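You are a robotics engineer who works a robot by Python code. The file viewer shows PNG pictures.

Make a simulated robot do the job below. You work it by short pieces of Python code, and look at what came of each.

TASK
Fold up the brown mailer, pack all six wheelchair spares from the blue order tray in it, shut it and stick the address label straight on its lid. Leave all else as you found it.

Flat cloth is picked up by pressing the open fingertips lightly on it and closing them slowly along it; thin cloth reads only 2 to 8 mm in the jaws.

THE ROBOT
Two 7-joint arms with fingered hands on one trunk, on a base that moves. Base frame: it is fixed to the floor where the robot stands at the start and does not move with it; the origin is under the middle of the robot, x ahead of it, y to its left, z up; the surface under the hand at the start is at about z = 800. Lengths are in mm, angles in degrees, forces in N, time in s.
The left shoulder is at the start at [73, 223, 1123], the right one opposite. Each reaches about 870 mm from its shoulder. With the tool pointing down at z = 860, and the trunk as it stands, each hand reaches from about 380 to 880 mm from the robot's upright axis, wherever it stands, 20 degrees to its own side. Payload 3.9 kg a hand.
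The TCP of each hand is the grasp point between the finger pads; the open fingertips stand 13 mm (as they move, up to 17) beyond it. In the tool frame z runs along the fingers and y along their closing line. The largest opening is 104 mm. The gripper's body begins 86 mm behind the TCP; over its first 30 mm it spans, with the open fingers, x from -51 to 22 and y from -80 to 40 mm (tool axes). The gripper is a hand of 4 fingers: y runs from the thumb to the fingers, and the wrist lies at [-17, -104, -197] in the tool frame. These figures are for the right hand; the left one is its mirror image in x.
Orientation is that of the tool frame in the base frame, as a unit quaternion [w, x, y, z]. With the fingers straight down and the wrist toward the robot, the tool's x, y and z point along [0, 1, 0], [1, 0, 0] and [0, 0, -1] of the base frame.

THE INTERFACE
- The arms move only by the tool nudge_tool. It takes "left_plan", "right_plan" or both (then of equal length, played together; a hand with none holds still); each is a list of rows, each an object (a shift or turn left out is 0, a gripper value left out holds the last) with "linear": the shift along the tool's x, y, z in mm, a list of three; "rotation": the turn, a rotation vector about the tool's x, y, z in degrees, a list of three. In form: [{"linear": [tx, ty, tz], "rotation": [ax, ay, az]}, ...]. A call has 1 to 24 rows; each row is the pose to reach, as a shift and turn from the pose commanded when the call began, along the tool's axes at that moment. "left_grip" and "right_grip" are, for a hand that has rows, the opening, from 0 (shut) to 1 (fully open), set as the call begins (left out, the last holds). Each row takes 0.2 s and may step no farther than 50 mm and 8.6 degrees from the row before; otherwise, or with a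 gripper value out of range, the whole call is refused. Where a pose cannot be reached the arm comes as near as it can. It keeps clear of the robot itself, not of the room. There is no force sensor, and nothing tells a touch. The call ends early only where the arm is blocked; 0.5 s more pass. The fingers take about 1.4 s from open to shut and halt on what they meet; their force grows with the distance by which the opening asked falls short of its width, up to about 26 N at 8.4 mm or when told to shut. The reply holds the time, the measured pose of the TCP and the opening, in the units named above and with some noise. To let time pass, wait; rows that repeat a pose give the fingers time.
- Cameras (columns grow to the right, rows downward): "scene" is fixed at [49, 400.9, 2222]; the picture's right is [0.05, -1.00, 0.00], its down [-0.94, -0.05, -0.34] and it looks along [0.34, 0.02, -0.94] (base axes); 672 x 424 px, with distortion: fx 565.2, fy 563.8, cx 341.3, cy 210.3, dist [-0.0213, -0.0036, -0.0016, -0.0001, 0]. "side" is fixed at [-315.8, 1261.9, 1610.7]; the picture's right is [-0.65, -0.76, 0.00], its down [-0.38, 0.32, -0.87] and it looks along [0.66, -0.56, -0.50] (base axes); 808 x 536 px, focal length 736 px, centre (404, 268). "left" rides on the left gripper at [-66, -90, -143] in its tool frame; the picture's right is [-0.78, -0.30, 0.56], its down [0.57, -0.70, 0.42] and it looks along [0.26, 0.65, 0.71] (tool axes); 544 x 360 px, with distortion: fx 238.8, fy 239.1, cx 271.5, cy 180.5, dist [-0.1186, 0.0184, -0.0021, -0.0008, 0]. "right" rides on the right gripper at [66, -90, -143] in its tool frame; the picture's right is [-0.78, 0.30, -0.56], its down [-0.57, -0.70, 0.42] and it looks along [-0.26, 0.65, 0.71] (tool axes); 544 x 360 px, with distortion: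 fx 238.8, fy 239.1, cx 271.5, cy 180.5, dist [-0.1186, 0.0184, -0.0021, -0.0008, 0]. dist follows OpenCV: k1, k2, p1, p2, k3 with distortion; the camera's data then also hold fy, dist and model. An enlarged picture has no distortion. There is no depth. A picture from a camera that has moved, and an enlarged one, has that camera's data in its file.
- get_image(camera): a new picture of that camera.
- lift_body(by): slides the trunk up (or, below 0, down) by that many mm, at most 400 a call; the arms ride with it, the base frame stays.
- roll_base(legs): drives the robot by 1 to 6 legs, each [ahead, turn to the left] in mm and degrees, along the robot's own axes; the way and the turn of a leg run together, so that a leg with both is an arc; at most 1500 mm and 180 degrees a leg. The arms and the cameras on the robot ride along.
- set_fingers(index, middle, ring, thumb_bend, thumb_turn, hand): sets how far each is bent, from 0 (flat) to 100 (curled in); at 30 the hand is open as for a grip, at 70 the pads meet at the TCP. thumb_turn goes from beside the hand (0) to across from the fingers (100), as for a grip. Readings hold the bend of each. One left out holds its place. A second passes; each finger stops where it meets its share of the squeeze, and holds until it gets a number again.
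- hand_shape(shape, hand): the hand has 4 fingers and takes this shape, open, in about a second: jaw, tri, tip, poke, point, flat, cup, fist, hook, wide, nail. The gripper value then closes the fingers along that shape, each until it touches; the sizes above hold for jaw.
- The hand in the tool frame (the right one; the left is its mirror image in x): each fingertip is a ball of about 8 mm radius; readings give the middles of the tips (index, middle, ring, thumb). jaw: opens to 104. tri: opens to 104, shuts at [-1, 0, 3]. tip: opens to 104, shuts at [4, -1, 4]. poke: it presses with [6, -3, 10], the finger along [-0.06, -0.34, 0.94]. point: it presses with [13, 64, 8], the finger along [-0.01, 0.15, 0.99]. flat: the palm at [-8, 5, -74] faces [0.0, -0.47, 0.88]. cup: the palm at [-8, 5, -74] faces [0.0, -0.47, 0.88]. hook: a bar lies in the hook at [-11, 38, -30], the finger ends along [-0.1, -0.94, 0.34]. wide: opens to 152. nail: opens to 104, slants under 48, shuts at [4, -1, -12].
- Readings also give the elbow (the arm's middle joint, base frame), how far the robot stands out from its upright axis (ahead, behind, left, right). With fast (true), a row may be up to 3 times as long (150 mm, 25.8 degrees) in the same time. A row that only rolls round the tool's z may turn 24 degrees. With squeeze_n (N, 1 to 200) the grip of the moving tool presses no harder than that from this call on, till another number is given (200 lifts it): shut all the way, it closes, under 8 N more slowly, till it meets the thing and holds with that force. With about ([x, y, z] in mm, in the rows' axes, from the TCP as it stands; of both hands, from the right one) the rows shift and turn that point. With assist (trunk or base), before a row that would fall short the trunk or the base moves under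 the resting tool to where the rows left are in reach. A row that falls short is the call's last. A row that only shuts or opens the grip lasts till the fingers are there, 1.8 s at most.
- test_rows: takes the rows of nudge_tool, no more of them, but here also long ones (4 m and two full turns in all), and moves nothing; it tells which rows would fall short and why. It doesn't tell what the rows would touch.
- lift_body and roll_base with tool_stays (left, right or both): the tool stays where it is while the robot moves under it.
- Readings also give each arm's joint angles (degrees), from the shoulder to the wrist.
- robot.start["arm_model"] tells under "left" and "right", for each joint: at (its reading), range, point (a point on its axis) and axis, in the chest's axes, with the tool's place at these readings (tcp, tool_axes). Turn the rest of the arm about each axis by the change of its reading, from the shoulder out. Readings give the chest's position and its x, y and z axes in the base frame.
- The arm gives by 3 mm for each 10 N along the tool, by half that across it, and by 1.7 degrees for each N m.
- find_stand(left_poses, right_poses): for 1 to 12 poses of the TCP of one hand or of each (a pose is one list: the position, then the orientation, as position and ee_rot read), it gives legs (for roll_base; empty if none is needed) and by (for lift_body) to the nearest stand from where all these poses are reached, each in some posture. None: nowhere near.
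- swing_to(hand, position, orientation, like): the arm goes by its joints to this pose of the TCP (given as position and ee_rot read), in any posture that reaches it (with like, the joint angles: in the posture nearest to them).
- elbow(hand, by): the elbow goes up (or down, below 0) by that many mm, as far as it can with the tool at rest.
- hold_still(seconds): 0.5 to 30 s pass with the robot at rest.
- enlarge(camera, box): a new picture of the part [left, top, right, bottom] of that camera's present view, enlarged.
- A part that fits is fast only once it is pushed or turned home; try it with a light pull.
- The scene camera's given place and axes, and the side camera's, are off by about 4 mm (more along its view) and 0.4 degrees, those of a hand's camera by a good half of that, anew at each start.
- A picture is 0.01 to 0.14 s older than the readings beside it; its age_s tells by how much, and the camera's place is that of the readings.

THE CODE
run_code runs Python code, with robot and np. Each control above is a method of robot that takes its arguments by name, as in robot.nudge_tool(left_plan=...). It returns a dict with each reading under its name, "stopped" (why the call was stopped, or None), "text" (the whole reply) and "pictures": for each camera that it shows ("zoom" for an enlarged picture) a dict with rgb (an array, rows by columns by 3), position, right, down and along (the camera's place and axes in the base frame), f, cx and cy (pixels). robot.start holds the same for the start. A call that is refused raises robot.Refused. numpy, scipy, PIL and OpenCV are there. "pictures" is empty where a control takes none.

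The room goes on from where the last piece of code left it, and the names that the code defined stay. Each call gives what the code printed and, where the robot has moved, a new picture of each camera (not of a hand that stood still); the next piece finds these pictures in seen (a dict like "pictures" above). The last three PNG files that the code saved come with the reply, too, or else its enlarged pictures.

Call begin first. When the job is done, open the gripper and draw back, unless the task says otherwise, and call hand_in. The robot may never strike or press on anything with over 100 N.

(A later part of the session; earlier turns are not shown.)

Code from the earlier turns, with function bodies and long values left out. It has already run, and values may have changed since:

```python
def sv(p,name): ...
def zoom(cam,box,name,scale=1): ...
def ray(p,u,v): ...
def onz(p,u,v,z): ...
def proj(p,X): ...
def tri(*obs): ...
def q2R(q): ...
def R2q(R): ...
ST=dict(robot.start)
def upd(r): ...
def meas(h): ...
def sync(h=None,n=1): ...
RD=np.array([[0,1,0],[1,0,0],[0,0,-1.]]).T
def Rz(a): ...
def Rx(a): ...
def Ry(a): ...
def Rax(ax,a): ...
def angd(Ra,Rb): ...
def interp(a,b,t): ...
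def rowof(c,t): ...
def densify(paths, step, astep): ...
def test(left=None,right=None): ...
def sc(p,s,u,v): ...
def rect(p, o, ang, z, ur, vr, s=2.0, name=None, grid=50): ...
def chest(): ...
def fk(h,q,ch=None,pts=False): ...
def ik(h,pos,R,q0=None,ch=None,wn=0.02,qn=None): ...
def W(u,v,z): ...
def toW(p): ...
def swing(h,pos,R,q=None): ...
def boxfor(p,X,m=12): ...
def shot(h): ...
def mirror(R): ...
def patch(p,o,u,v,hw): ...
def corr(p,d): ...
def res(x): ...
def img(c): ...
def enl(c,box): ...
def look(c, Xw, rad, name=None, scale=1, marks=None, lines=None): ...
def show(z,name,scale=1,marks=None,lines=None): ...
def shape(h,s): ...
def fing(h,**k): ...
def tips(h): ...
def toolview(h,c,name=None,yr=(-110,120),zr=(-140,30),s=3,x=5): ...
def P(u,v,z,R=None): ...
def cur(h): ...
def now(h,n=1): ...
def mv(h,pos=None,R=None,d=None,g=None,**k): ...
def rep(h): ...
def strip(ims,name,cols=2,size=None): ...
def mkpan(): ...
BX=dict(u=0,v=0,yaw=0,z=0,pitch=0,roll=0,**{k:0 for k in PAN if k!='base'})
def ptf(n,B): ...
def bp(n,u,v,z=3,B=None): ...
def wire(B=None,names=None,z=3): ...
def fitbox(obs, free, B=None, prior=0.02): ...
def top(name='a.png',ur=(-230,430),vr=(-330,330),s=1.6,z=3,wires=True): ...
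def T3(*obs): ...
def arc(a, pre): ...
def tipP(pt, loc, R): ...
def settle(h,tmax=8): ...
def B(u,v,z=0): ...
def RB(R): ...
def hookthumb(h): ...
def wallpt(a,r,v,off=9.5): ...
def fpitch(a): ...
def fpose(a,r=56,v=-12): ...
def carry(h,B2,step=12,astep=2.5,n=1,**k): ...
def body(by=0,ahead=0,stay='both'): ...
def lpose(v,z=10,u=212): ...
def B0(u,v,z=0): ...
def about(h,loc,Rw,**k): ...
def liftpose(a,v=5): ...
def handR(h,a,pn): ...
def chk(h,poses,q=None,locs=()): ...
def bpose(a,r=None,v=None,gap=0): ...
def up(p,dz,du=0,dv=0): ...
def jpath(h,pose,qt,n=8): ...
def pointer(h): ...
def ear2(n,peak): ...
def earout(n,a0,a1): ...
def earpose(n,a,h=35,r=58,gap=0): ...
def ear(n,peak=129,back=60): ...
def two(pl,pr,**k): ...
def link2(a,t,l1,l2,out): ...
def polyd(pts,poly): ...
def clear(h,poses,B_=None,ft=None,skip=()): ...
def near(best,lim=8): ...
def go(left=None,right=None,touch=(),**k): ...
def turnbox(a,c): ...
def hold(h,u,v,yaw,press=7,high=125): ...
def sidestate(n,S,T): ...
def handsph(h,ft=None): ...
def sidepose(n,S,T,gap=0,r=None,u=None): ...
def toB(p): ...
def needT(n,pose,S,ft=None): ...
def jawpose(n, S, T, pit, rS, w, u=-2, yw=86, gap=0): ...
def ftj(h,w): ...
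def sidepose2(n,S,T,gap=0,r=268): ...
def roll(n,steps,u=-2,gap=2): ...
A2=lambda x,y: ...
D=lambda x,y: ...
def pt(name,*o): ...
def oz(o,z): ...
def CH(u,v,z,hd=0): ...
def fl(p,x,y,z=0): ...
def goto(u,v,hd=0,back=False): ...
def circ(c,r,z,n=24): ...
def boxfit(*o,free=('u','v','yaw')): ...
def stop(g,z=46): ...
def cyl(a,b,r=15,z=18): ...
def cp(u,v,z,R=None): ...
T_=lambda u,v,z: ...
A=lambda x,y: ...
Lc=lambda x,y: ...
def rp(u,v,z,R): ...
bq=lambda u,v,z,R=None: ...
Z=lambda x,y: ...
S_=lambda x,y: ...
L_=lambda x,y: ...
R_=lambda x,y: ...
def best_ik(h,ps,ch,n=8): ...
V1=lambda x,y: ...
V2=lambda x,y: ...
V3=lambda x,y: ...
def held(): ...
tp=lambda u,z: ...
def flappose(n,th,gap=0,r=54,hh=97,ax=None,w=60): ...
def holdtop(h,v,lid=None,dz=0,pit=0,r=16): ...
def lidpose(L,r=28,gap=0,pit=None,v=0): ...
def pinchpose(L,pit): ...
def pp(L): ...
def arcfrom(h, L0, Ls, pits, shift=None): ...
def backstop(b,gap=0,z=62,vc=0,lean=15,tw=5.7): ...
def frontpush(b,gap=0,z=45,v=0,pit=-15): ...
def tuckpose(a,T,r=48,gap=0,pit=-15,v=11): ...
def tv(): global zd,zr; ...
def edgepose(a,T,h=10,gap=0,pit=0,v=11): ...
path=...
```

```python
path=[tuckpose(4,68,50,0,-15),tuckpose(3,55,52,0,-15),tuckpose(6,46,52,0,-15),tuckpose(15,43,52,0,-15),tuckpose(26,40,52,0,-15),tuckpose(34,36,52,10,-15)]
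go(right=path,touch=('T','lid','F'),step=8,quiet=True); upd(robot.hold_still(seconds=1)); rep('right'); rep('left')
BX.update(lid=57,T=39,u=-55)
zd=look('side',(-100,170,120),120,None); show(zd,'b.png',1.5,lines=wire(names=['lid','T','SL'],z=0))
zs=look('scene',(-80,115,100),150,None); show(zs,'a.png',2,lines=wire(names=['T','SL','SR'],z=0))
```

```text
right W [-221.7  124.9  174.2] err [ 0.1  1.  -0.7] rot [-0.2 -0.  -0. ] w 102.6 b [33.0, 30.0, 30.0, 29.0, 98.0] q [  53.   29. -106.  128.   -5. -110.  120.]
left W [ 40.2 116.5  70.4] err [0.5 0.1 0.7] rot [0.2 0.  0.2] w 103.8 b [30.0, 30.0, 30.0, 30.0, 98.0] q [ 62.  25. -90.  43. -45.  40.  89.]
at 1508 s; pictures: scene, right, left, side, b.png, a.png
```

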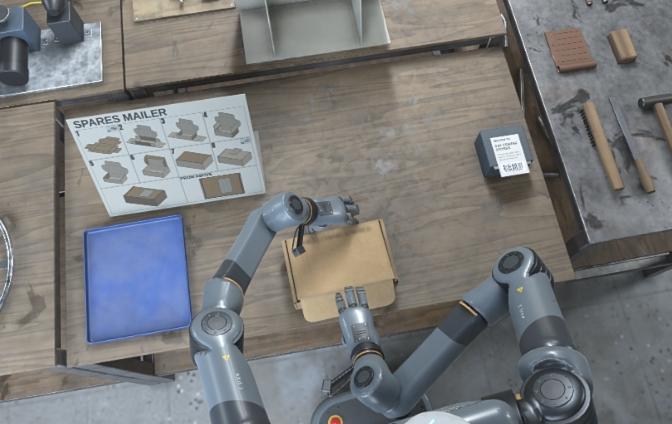

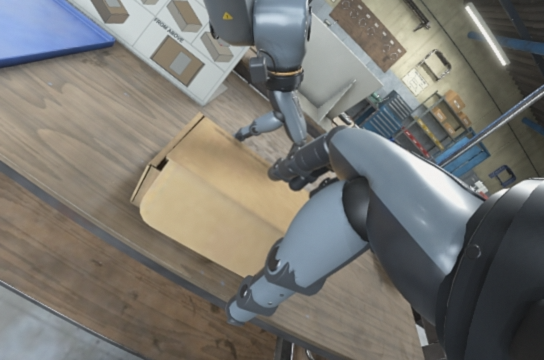

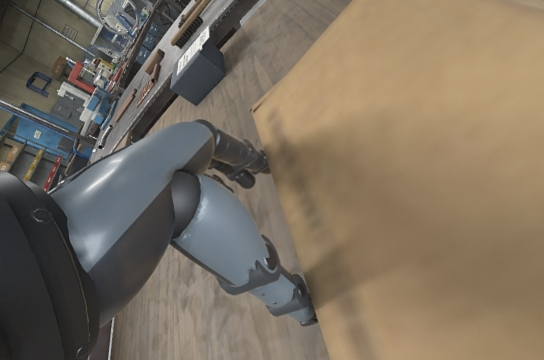

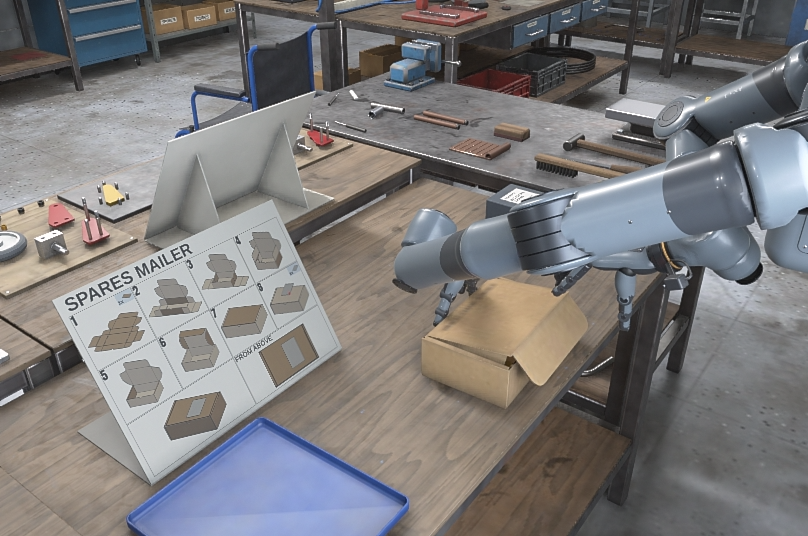

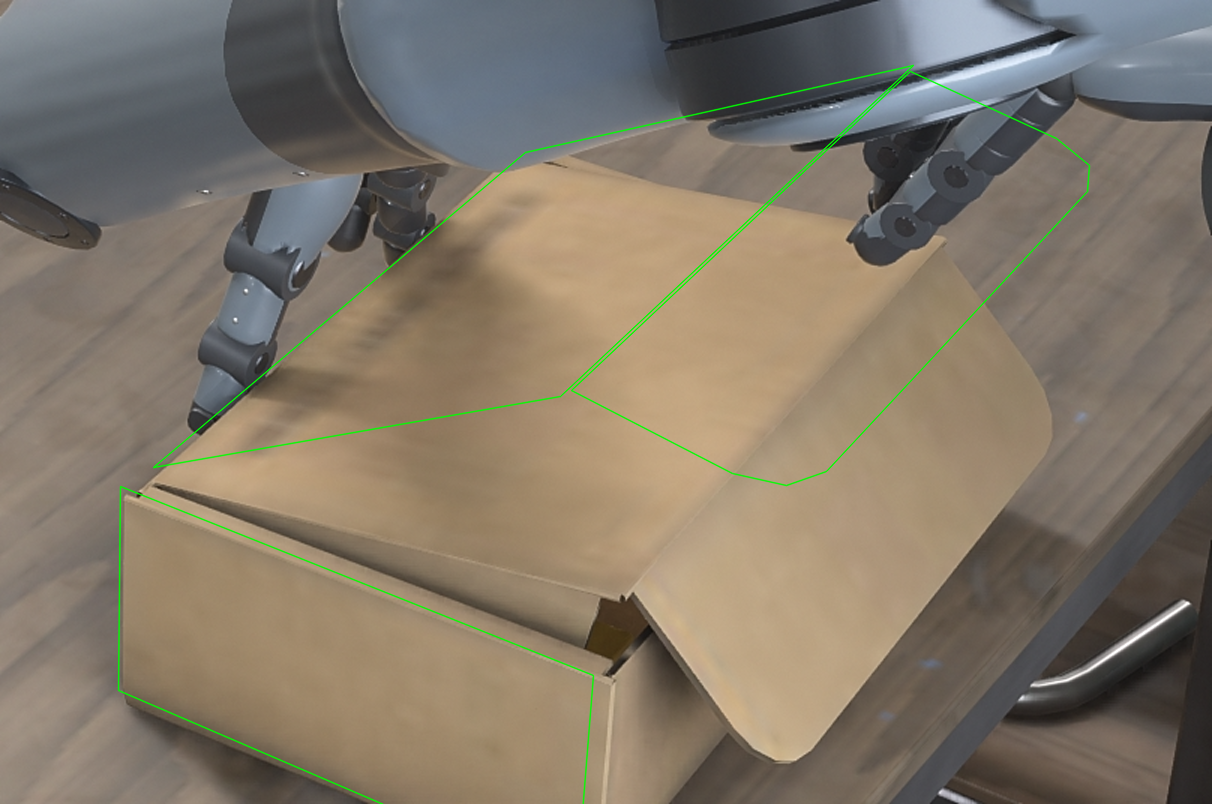

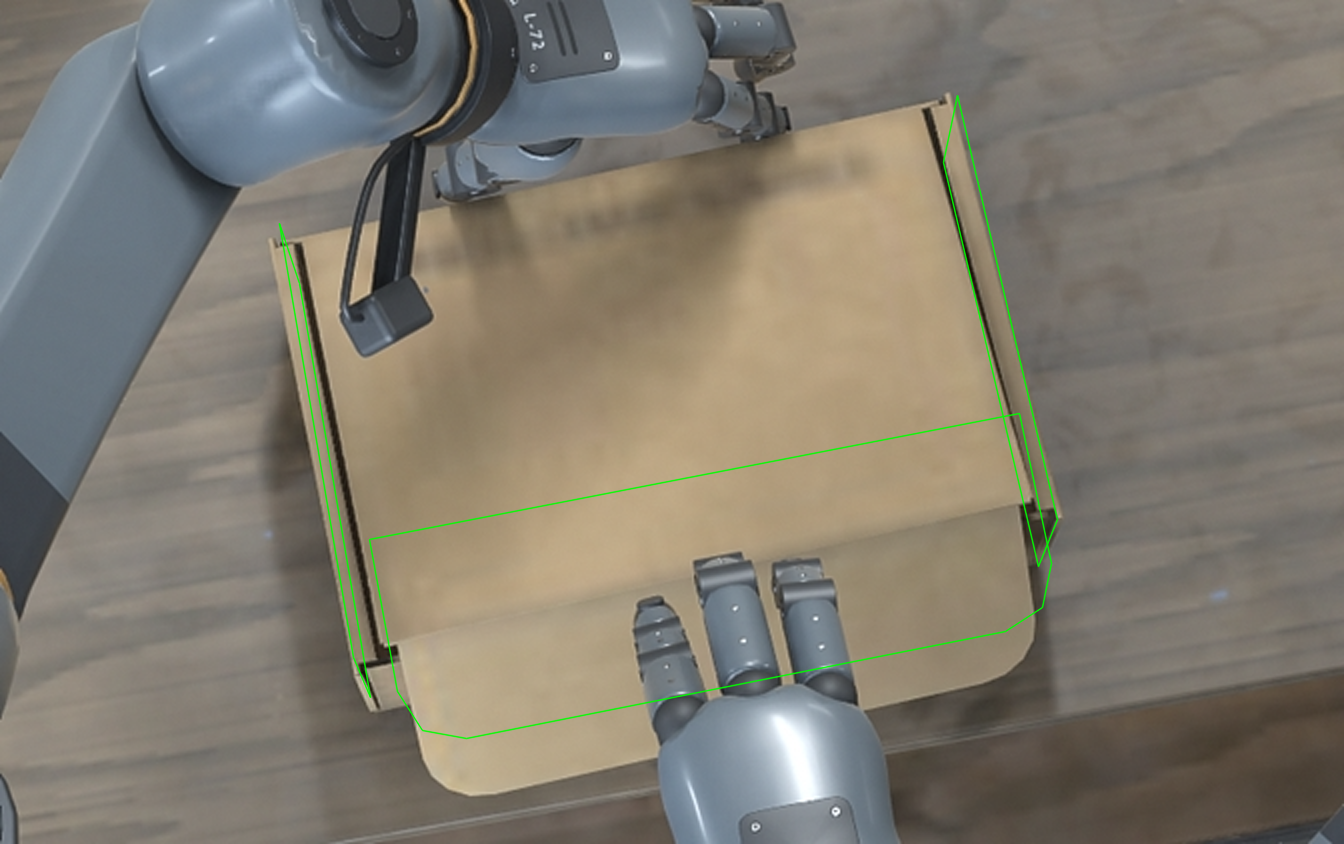

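```python
BX.update(lid=79,T=42)
boxfit((zd,1.5,633,593,'T',318.5,112,0),(zd,1.5,778,761,'T',384,106,0),(zd,1.5,946,240,'lid',318.5,-116.5,0),(zs,2,398,645,'T',318.5,112,0),(zs,2,1019,506,'T',318.5,-112,0),(zs,2,476,796,'T',389.5,92,0),
  (zd,1.5,612,681,'SL',-82,205,0),(zd,1.5,123,495,'SL',82,205,0),(zs,2,355,668,'SL',-82,205,0),(zs,2,1061,514,'SR',-82,-205,0),(zs,2,270,240,'SL',82,205,0),(zs,2,950,94,'SR',82,-205,0),free=('u','v','yaw','B','lid','T'))
TH=[0,-60,1]
def thumbpose(a,T,r=62,gap=0,pit=-38,v=0):
    b=dict(BX,lid=180-BX['B']-a,T=T); pt=bp('T',318.5+r,v,-8-gap,b)
    return tipP(pt,TH,Rz(b['yaw'])@Ry(pit)@RD)
def thumbedge(a,T,h=6,gap=0,pit=-38,v=0):
    b=dict(BX,lid=180-BX['B']-a,T=T); pt=bp('T',389.5,v,0,b)+Rz(b['yaw'])@np.array([-8-gap,0,-h])
    return tipP(pt,TH,Rz(b['yaw'])@Ry(pit)@RD)
a0=180-BX['B']-BX['lid']; print(a0, ST['right_fingertips'])
path=[thumbpose(a0,BX['T'],62,50,-30),thumbpose(a0,BX['T'],62,8,-38)]
allp=path+[thumbpose(5,66),thumbedge(6,68),thumbedge(20,92),thumbedge(33,106)]
chk('right',allp,locs=[TH,[0,60,4]])
for p,(a,T) in zip(allp,[(a0,42),(a0,42),(5,66),(6,68),(20,92),(33,106)]): print({k:v[:2] for k,v in clear('right',[p],dict(BX,lid=180-BX['B']-a,T=T)).items() if v[0]<30})
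go(right=path,quiet=True); rep('right'); tv()
```

```text
{'u': -56.8, 'v': 116.0, 'yaw': 1.6, 'B': 92.3, 'lid': 80.7, 'T': 51.5} res [-0.1 -0.7 -0.2  0.8  0.3 -0.2 -1.2 -0.6 -0.7  0.3  3.9 -0.1 -1.1 -0.1  1.   0.4  0.2  0.7 -1.5  0.7  0.6 -1.2 -1.2  0.2]
6.959314272074224 [[11.6, 55.3, 3.7], [-11.3, 59.8, 4.4], [-35.2, 59.5, 1.2], [-0.2, -60.0, 1.2]]
[  55.   28. -116.  113.  -18. -105.  128.] e0/0 wr [-359.   91.  248.] el [-232. -204.  377.] cam [-322.  174.  209.] [array([-222.,  111.,   99.]), array([-116.,  114.,  156.])]
[  54.   24. -119.  102.  -23. -104.  132.] e0/0 wr [-348.   91.  197.] el [-236. -189.  366.] cam [-306.  175.  164.] [array([-192.,  112.,   69.]), array([-96., 115., 141.])]
[  53.   23. -120.   96.  -23. -100.  135.] e0/0 wr [-331.   91.  173.] el [-239. -184.  361.] cam [-289.  175.  140.] [array([-175.,  113.,   45.]), array([-78., 115., 117.])]
[  52.   22. -120.   93.  -23.  -99.  136.] e0/0 wr [-335.   91.  158.] el [-245. -179.  353.] cam [-293.  175.  124.] [array([-179.,  113.,   29.]), array([-82., 115., 101.])]
[  55.   25. -118.   98.  -22.  -99.  133.] e0/0 wr [-315.   92.  190.] el [-231. -189.  374.] cam [-273.  176.  157.] [array([-159.,  113.,   62.]), array([-62., 116., 133.])]
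[  58.   28. -116.  103.  -20.  -99.  131.] e0/0 wr [-298.   92.  222.] el [-220. -198.  393.] cam [-256.  176.  189.] [array([-142.,  114.,   94.]), array([-45., 116., 165.])]
{}
{'T': (-2.7, 'thumbtip')}
{'F': (27.3, 'thumbtip'), 'lid': (14.4, 'indextip'), 'T': (-0.2, 'thumbtip')}
{'lid': (-3.4, 'indextip'), 'T': (1.2, 'thumbtip'), 'table': (21.3, 'thumbtip')}
{'F': (11.4, 'thumbtip'), 'lid': (7.5, 'indextip'), 'T': (1.4, 'thumbtip')}
{'F': (8.9, 'thumbtip'), 'lid': (20.6, 'indextip'), 'T': (1.4, 'thumbtip')}
right W [-145.8  114.4  108.6] err [-0.1  0.9  1.8] rot [-0.2 -0.1  0.2] w 102.6 b [33.0, 30.0, 30.0, 29.0, 98.0] q [  53.   25. -118.  103.  -24. -104.  131.]
at 1510 s; pictures: scene, right, side, b.png, c.png
```

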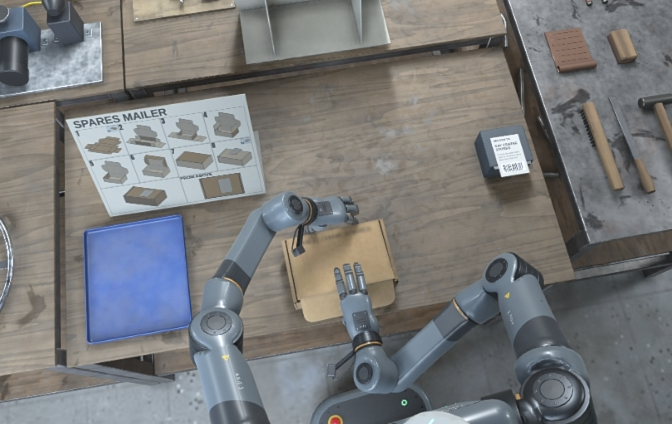

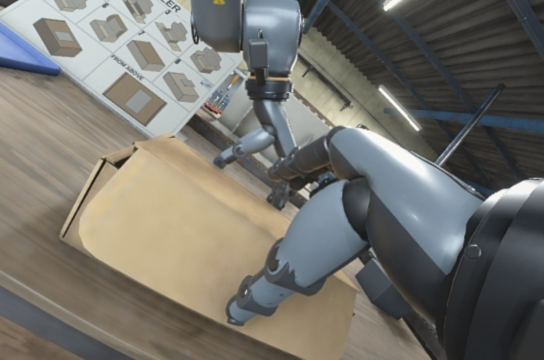

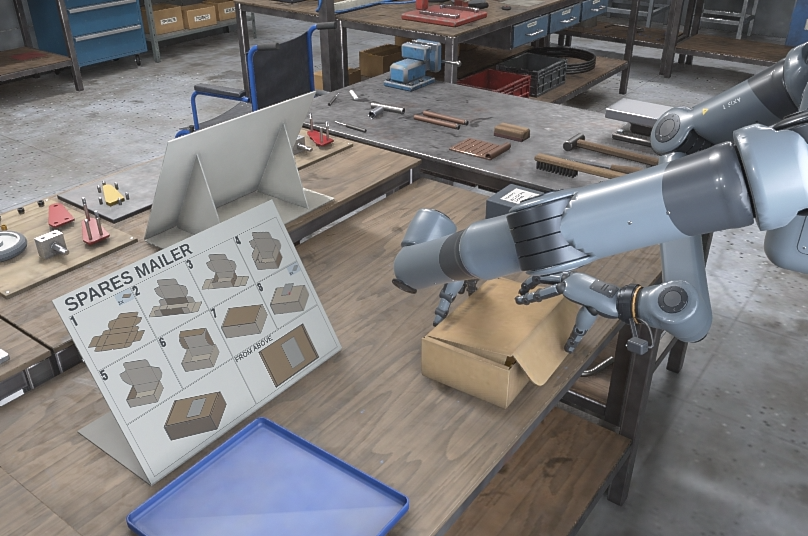

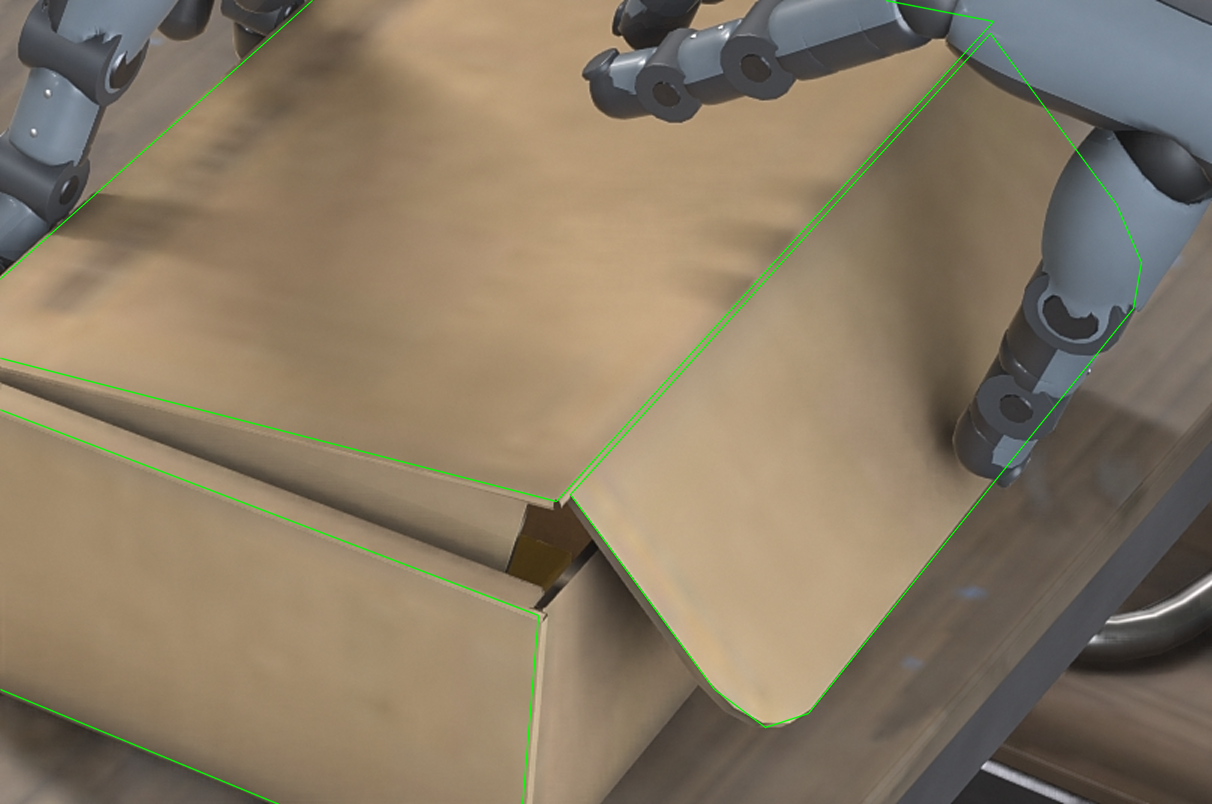

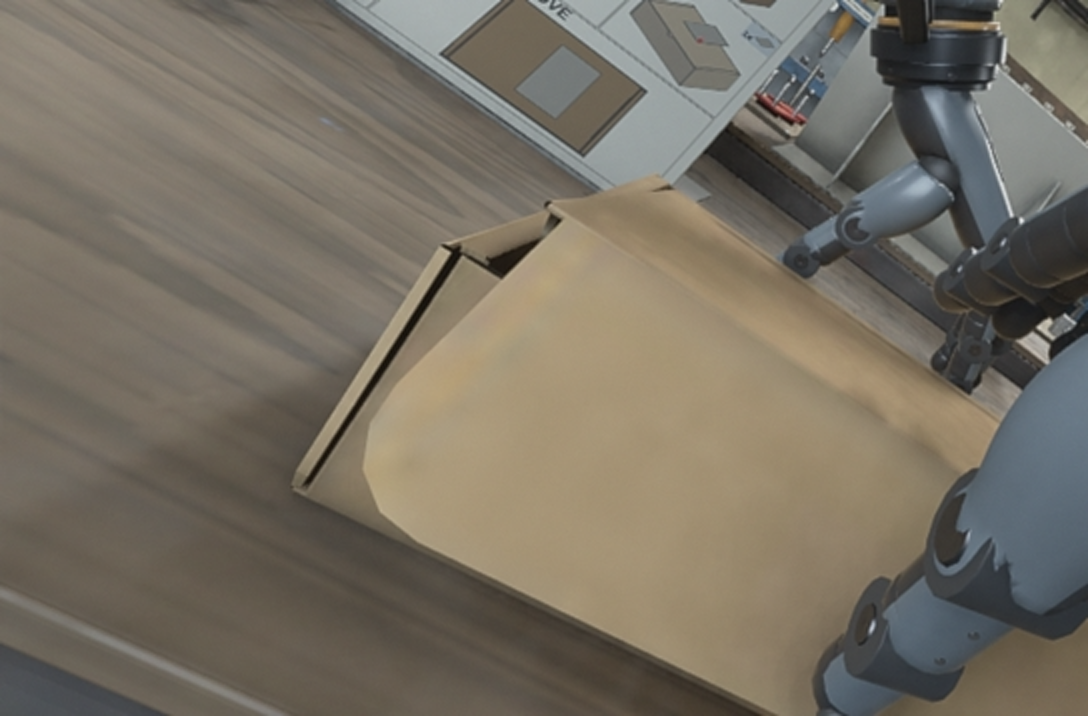

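```python
path=[thumbedge(7,51.5,-4,10,-46),thumbedge(7,51.5,8,8,-46),thumbedge(7,51.5,7,2,-46)]
go(right=path,quiet=True,step=8,touch=('T',)); z0=look('side',(-170,130,60),60,'a.png',1.5)
path=[thumbedge(7,57,7,0,-46),thumbedge(7,63,7,-3,-46),thumbedge(9,72,7,-5,-46),thumbedge(14,82,7,-5,-46)]
go(right=path,touch=('T','lid','F'),step=5,quiet=True); rep('right'); rep('left'); print(tips('right'))
BX.update(lid=180-BX['B']-14,T=82); tv()
```

```text
right W [-122.6  114.    90.7] err [-0.3 -0.2 -0. ] rot [0.  0.3 0.2] w 94.4 b [33.0, 30.0, 30.0, 37.0, 97.0] q [  42.   24. -111.   90.  -40.  -99.  128.]
left W [ 39.9 117.3  69.1] err [ 0.2  0.9 -0.6] rot [0.2 0.  0.3] w 99.8 b [36.0, 30.0, 30.0, 30.0, 98.0] q [ 62.  26. -90.  43. -45.  40.  90.]
[[ -81.7  126.9  127.7]
 [ -77.3  104.1  130.4]
 [ -79.1   80.1  132.4]
 [-162.8  114.6   48. ]]
at 1515 s; pictures: scene, right, left, side, a.png, b.png, c.png
```

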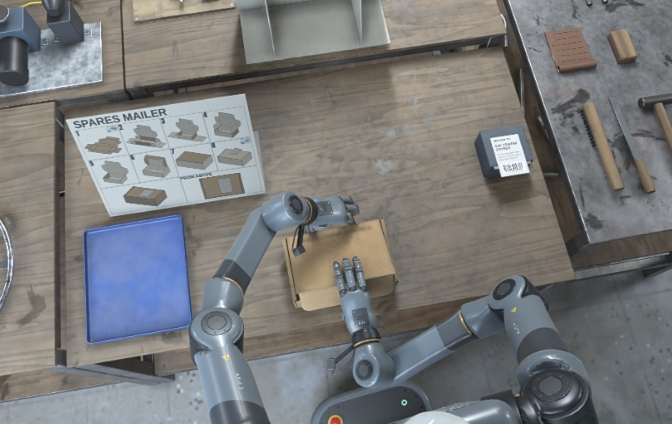

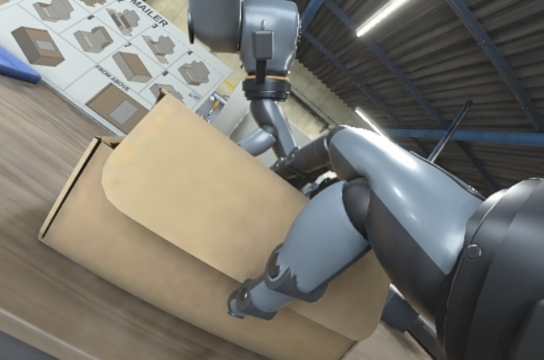

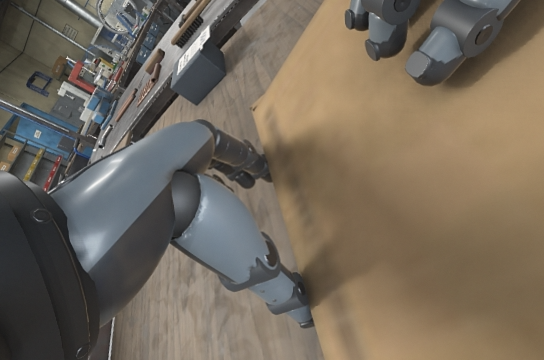

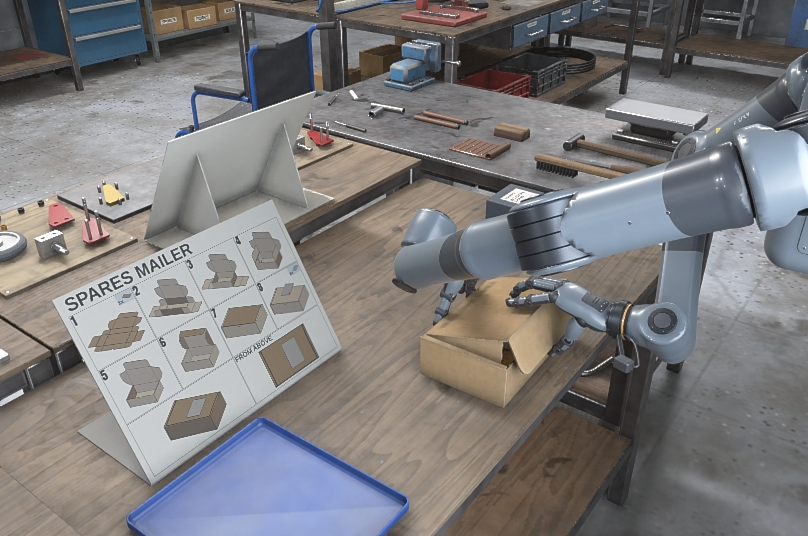

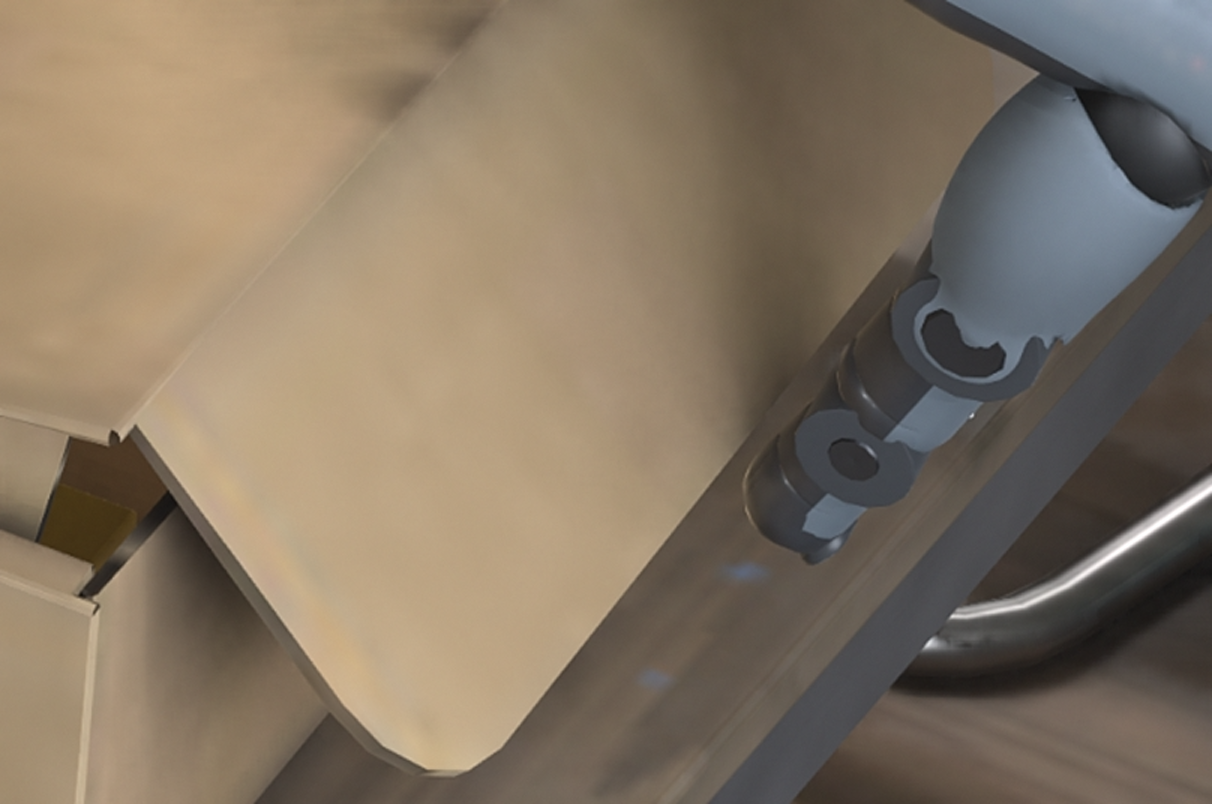

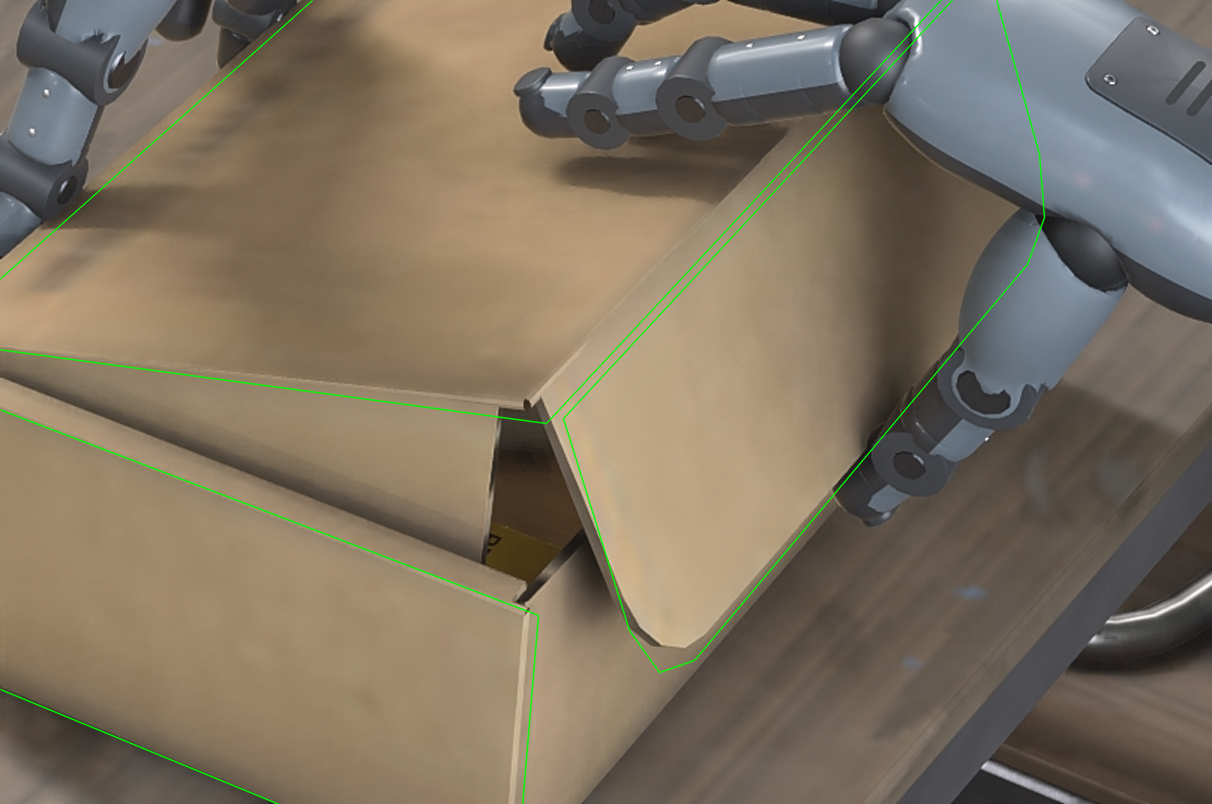

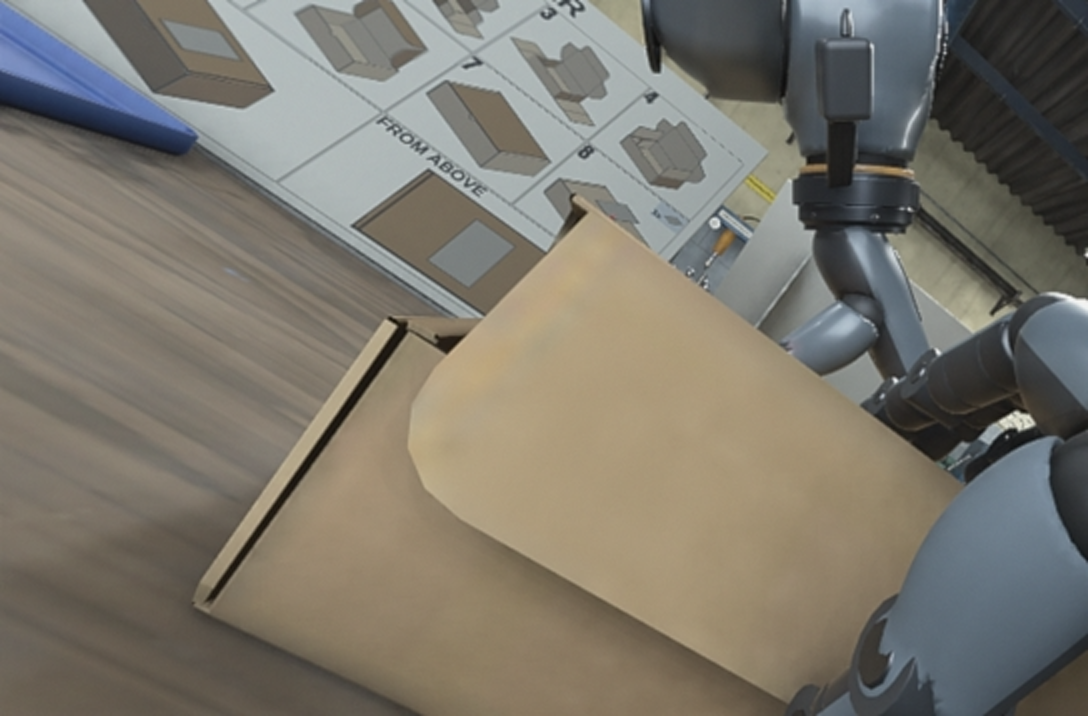

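```python
def tiploc(a,T): return bp('T',389.5,0,0,dict(BX,lid=180-BX['B']-a,T=T))
p0,R0=cur('right'); t0=tiploc(16.5,78)
path=[P(*(p0+tiploc(a,T)-t0),R0) for a,T in ((20,83),(24,88),(28,93),(32,97),(35,100))]
print([toB(tiploc(a,T)).round() for a,T in ((16.5,78),(20,83),(24,88),(28,93),(32,97),(35,100))], toB(tips('right')[3]))
go(right=path,touch='all',step=6,quiet=True); rep('right'); rep('left'); print(tips('right'))
BX.update(lid=180-BX['B']-35,T=100)
zd=look('side',(-120,170,115),90,None); show(zd,'a.png',1.5,lines=wire(names=['lid','T','SL'],z=0))
mv('right',d=[-30,0,-8],touch='all',step=8); upd(robot.hold_still(seconds=.5))
BX.update(lid=180-BX['B']-30,T=80)
zd=look('side',(-120,170,115),90,None); show(zd,'b.png',1.5,lines=wire(names=['lid','T','SL'],z=0))
zs=look('scene',(-80,115,100),150,None); show(zs,'c.png',2,lines=wire(names=['T','SL','SR'],z=0))
```

```text
[array([-109.,    0.,   64.]), array([-104.,    0.,   72.]), array([-99.,   0.,  82.]), array([-93.,   0.,  91.]), array([-88.,   0., 101.]), array([-83.,   0., 108.])] [-106.     1.6   48. ]
right W [-97.2 114.8 133.4] err [-0.8 -0.1 -1.1] rot [-0.   0.3  0.1] w 90.9 b [32.0, 30.0, 30.0, 40.0, 98.0] q [  46.   28. -107.   97.  -38.  -98.  123.]
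left W [ 39.7 116.7  69.7] err [0.1 0.3 0. ] rot [0.2 0.  0.2] w 89.9 b [35.0, 30.0, 30.0, 40.0, 98.0] q [ 62.  26. -90.  43. -45.  40.  89.]
[[ -55.3  128.4  171. ]
 [ -52.   104.9  173.2]
 [ -53.8   80.9  175.2]
 [-135.8  114.1   93.2]]
at 1524 s; pictures: scene, right, left, side, a.png, b.png, c.png
```

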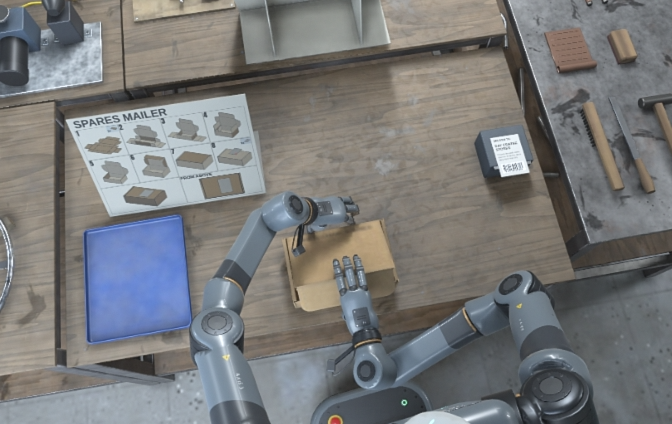

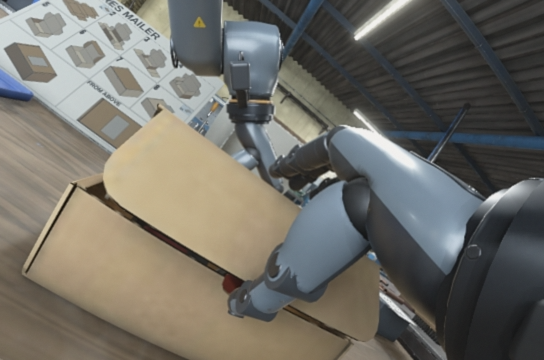

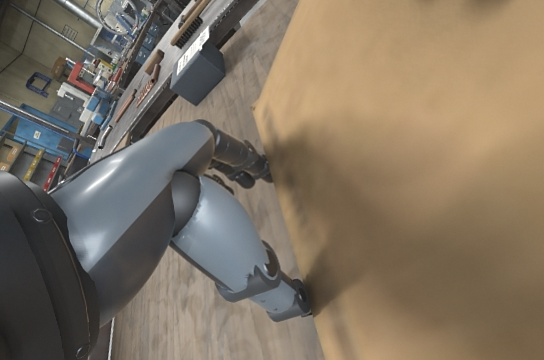

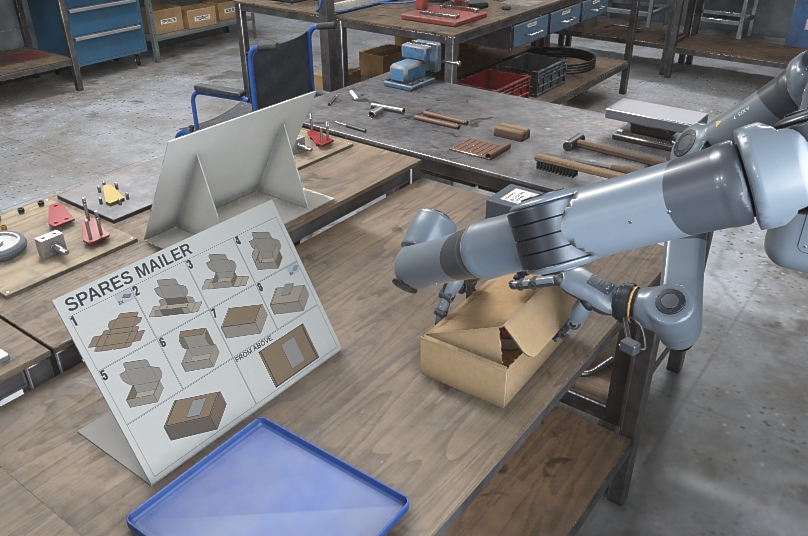

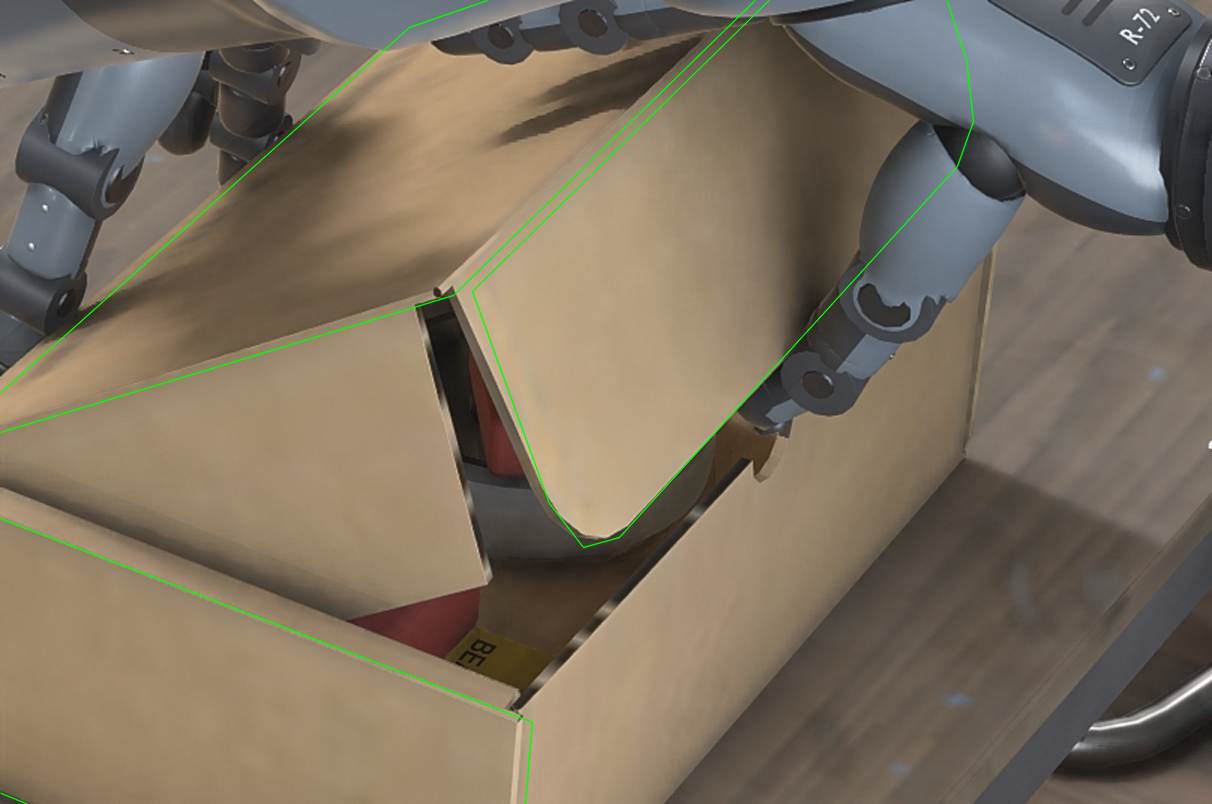

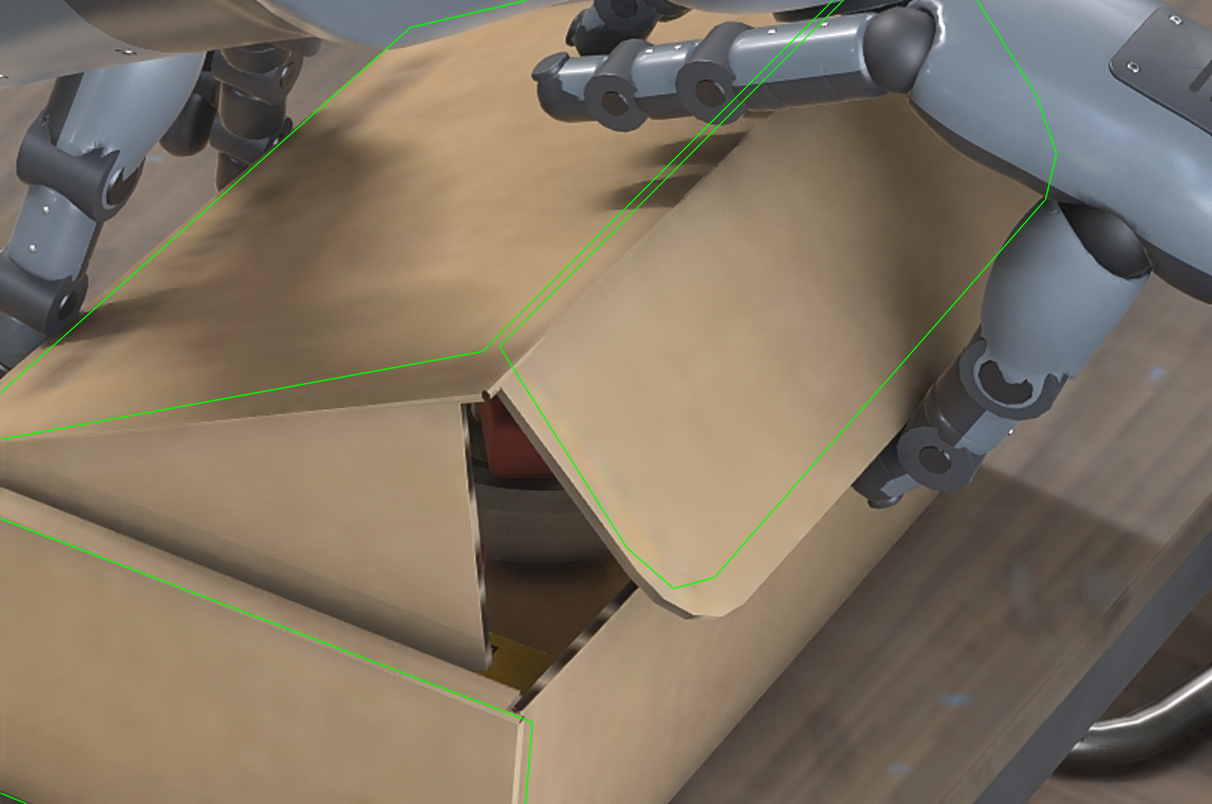

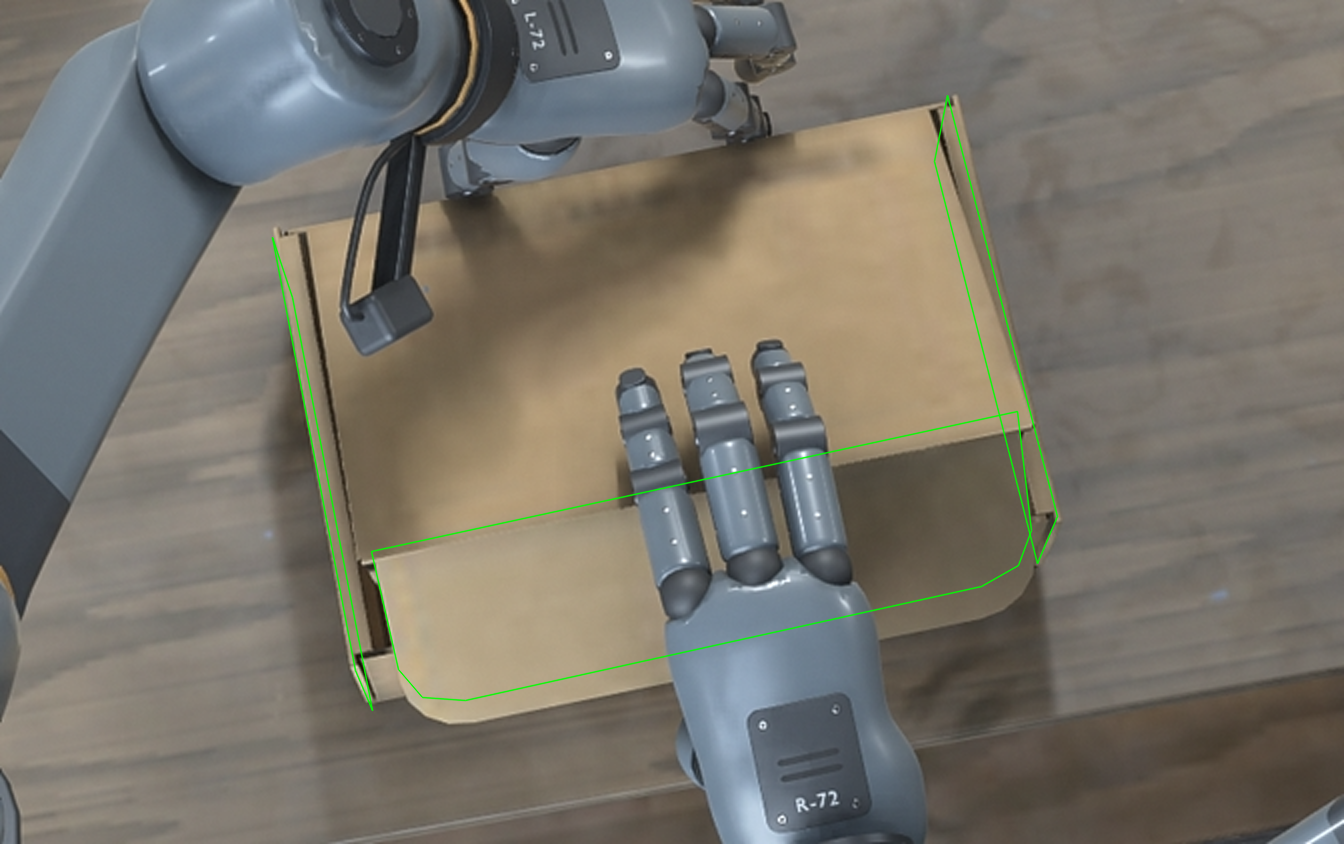

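```python
mv('right',d=[-22,0,0],touch='all',step=8); settle('right',3); rep('right'); rep('left'); print(ST['right_fingertips'])
BX.update(lid=180-BX['B']-22,T=68,u=-55.5,v=115,yaw=0.8)
zd=look('side',(-120,170,100),90,None); show(zd,'b.png',1.5,lines=wire(names=['lid','T','SL'],z=0))
zs=look('scene',(-80,115,100),150,None); show(zs,'c.png',2,lines=wire(names=['T','SL','SR'],z=0))
```

```text
right W [-149.6  114.7  125.7] err [-1.1 -0.2 -0.8] rot [-0.   0.2  0.1] w 96.0 b [31.0, 30.0, 30.0, 36.0, 98.0] q [  41.   26. -110.   98.  -42. -104.  123.]
left W [ 38.9 114.8  68.4] err [-0.8 -1.7 -1.3] rot [-0.1 -0.1  0. ] w 92.7 b [29.0, 30.0, 30.0, 40.0, 98.0] q [ 62.  25. -90.  43. -45.  40.  89.]
[[12.2, 57.2, 3.2], [-11.3, 59.8, 4.4], [-35.2, 59.5, 1.2], [-0.6, -60.2, 1.5]]
at 1529 s; pictures: scene, right, side, b.png, c.png
```

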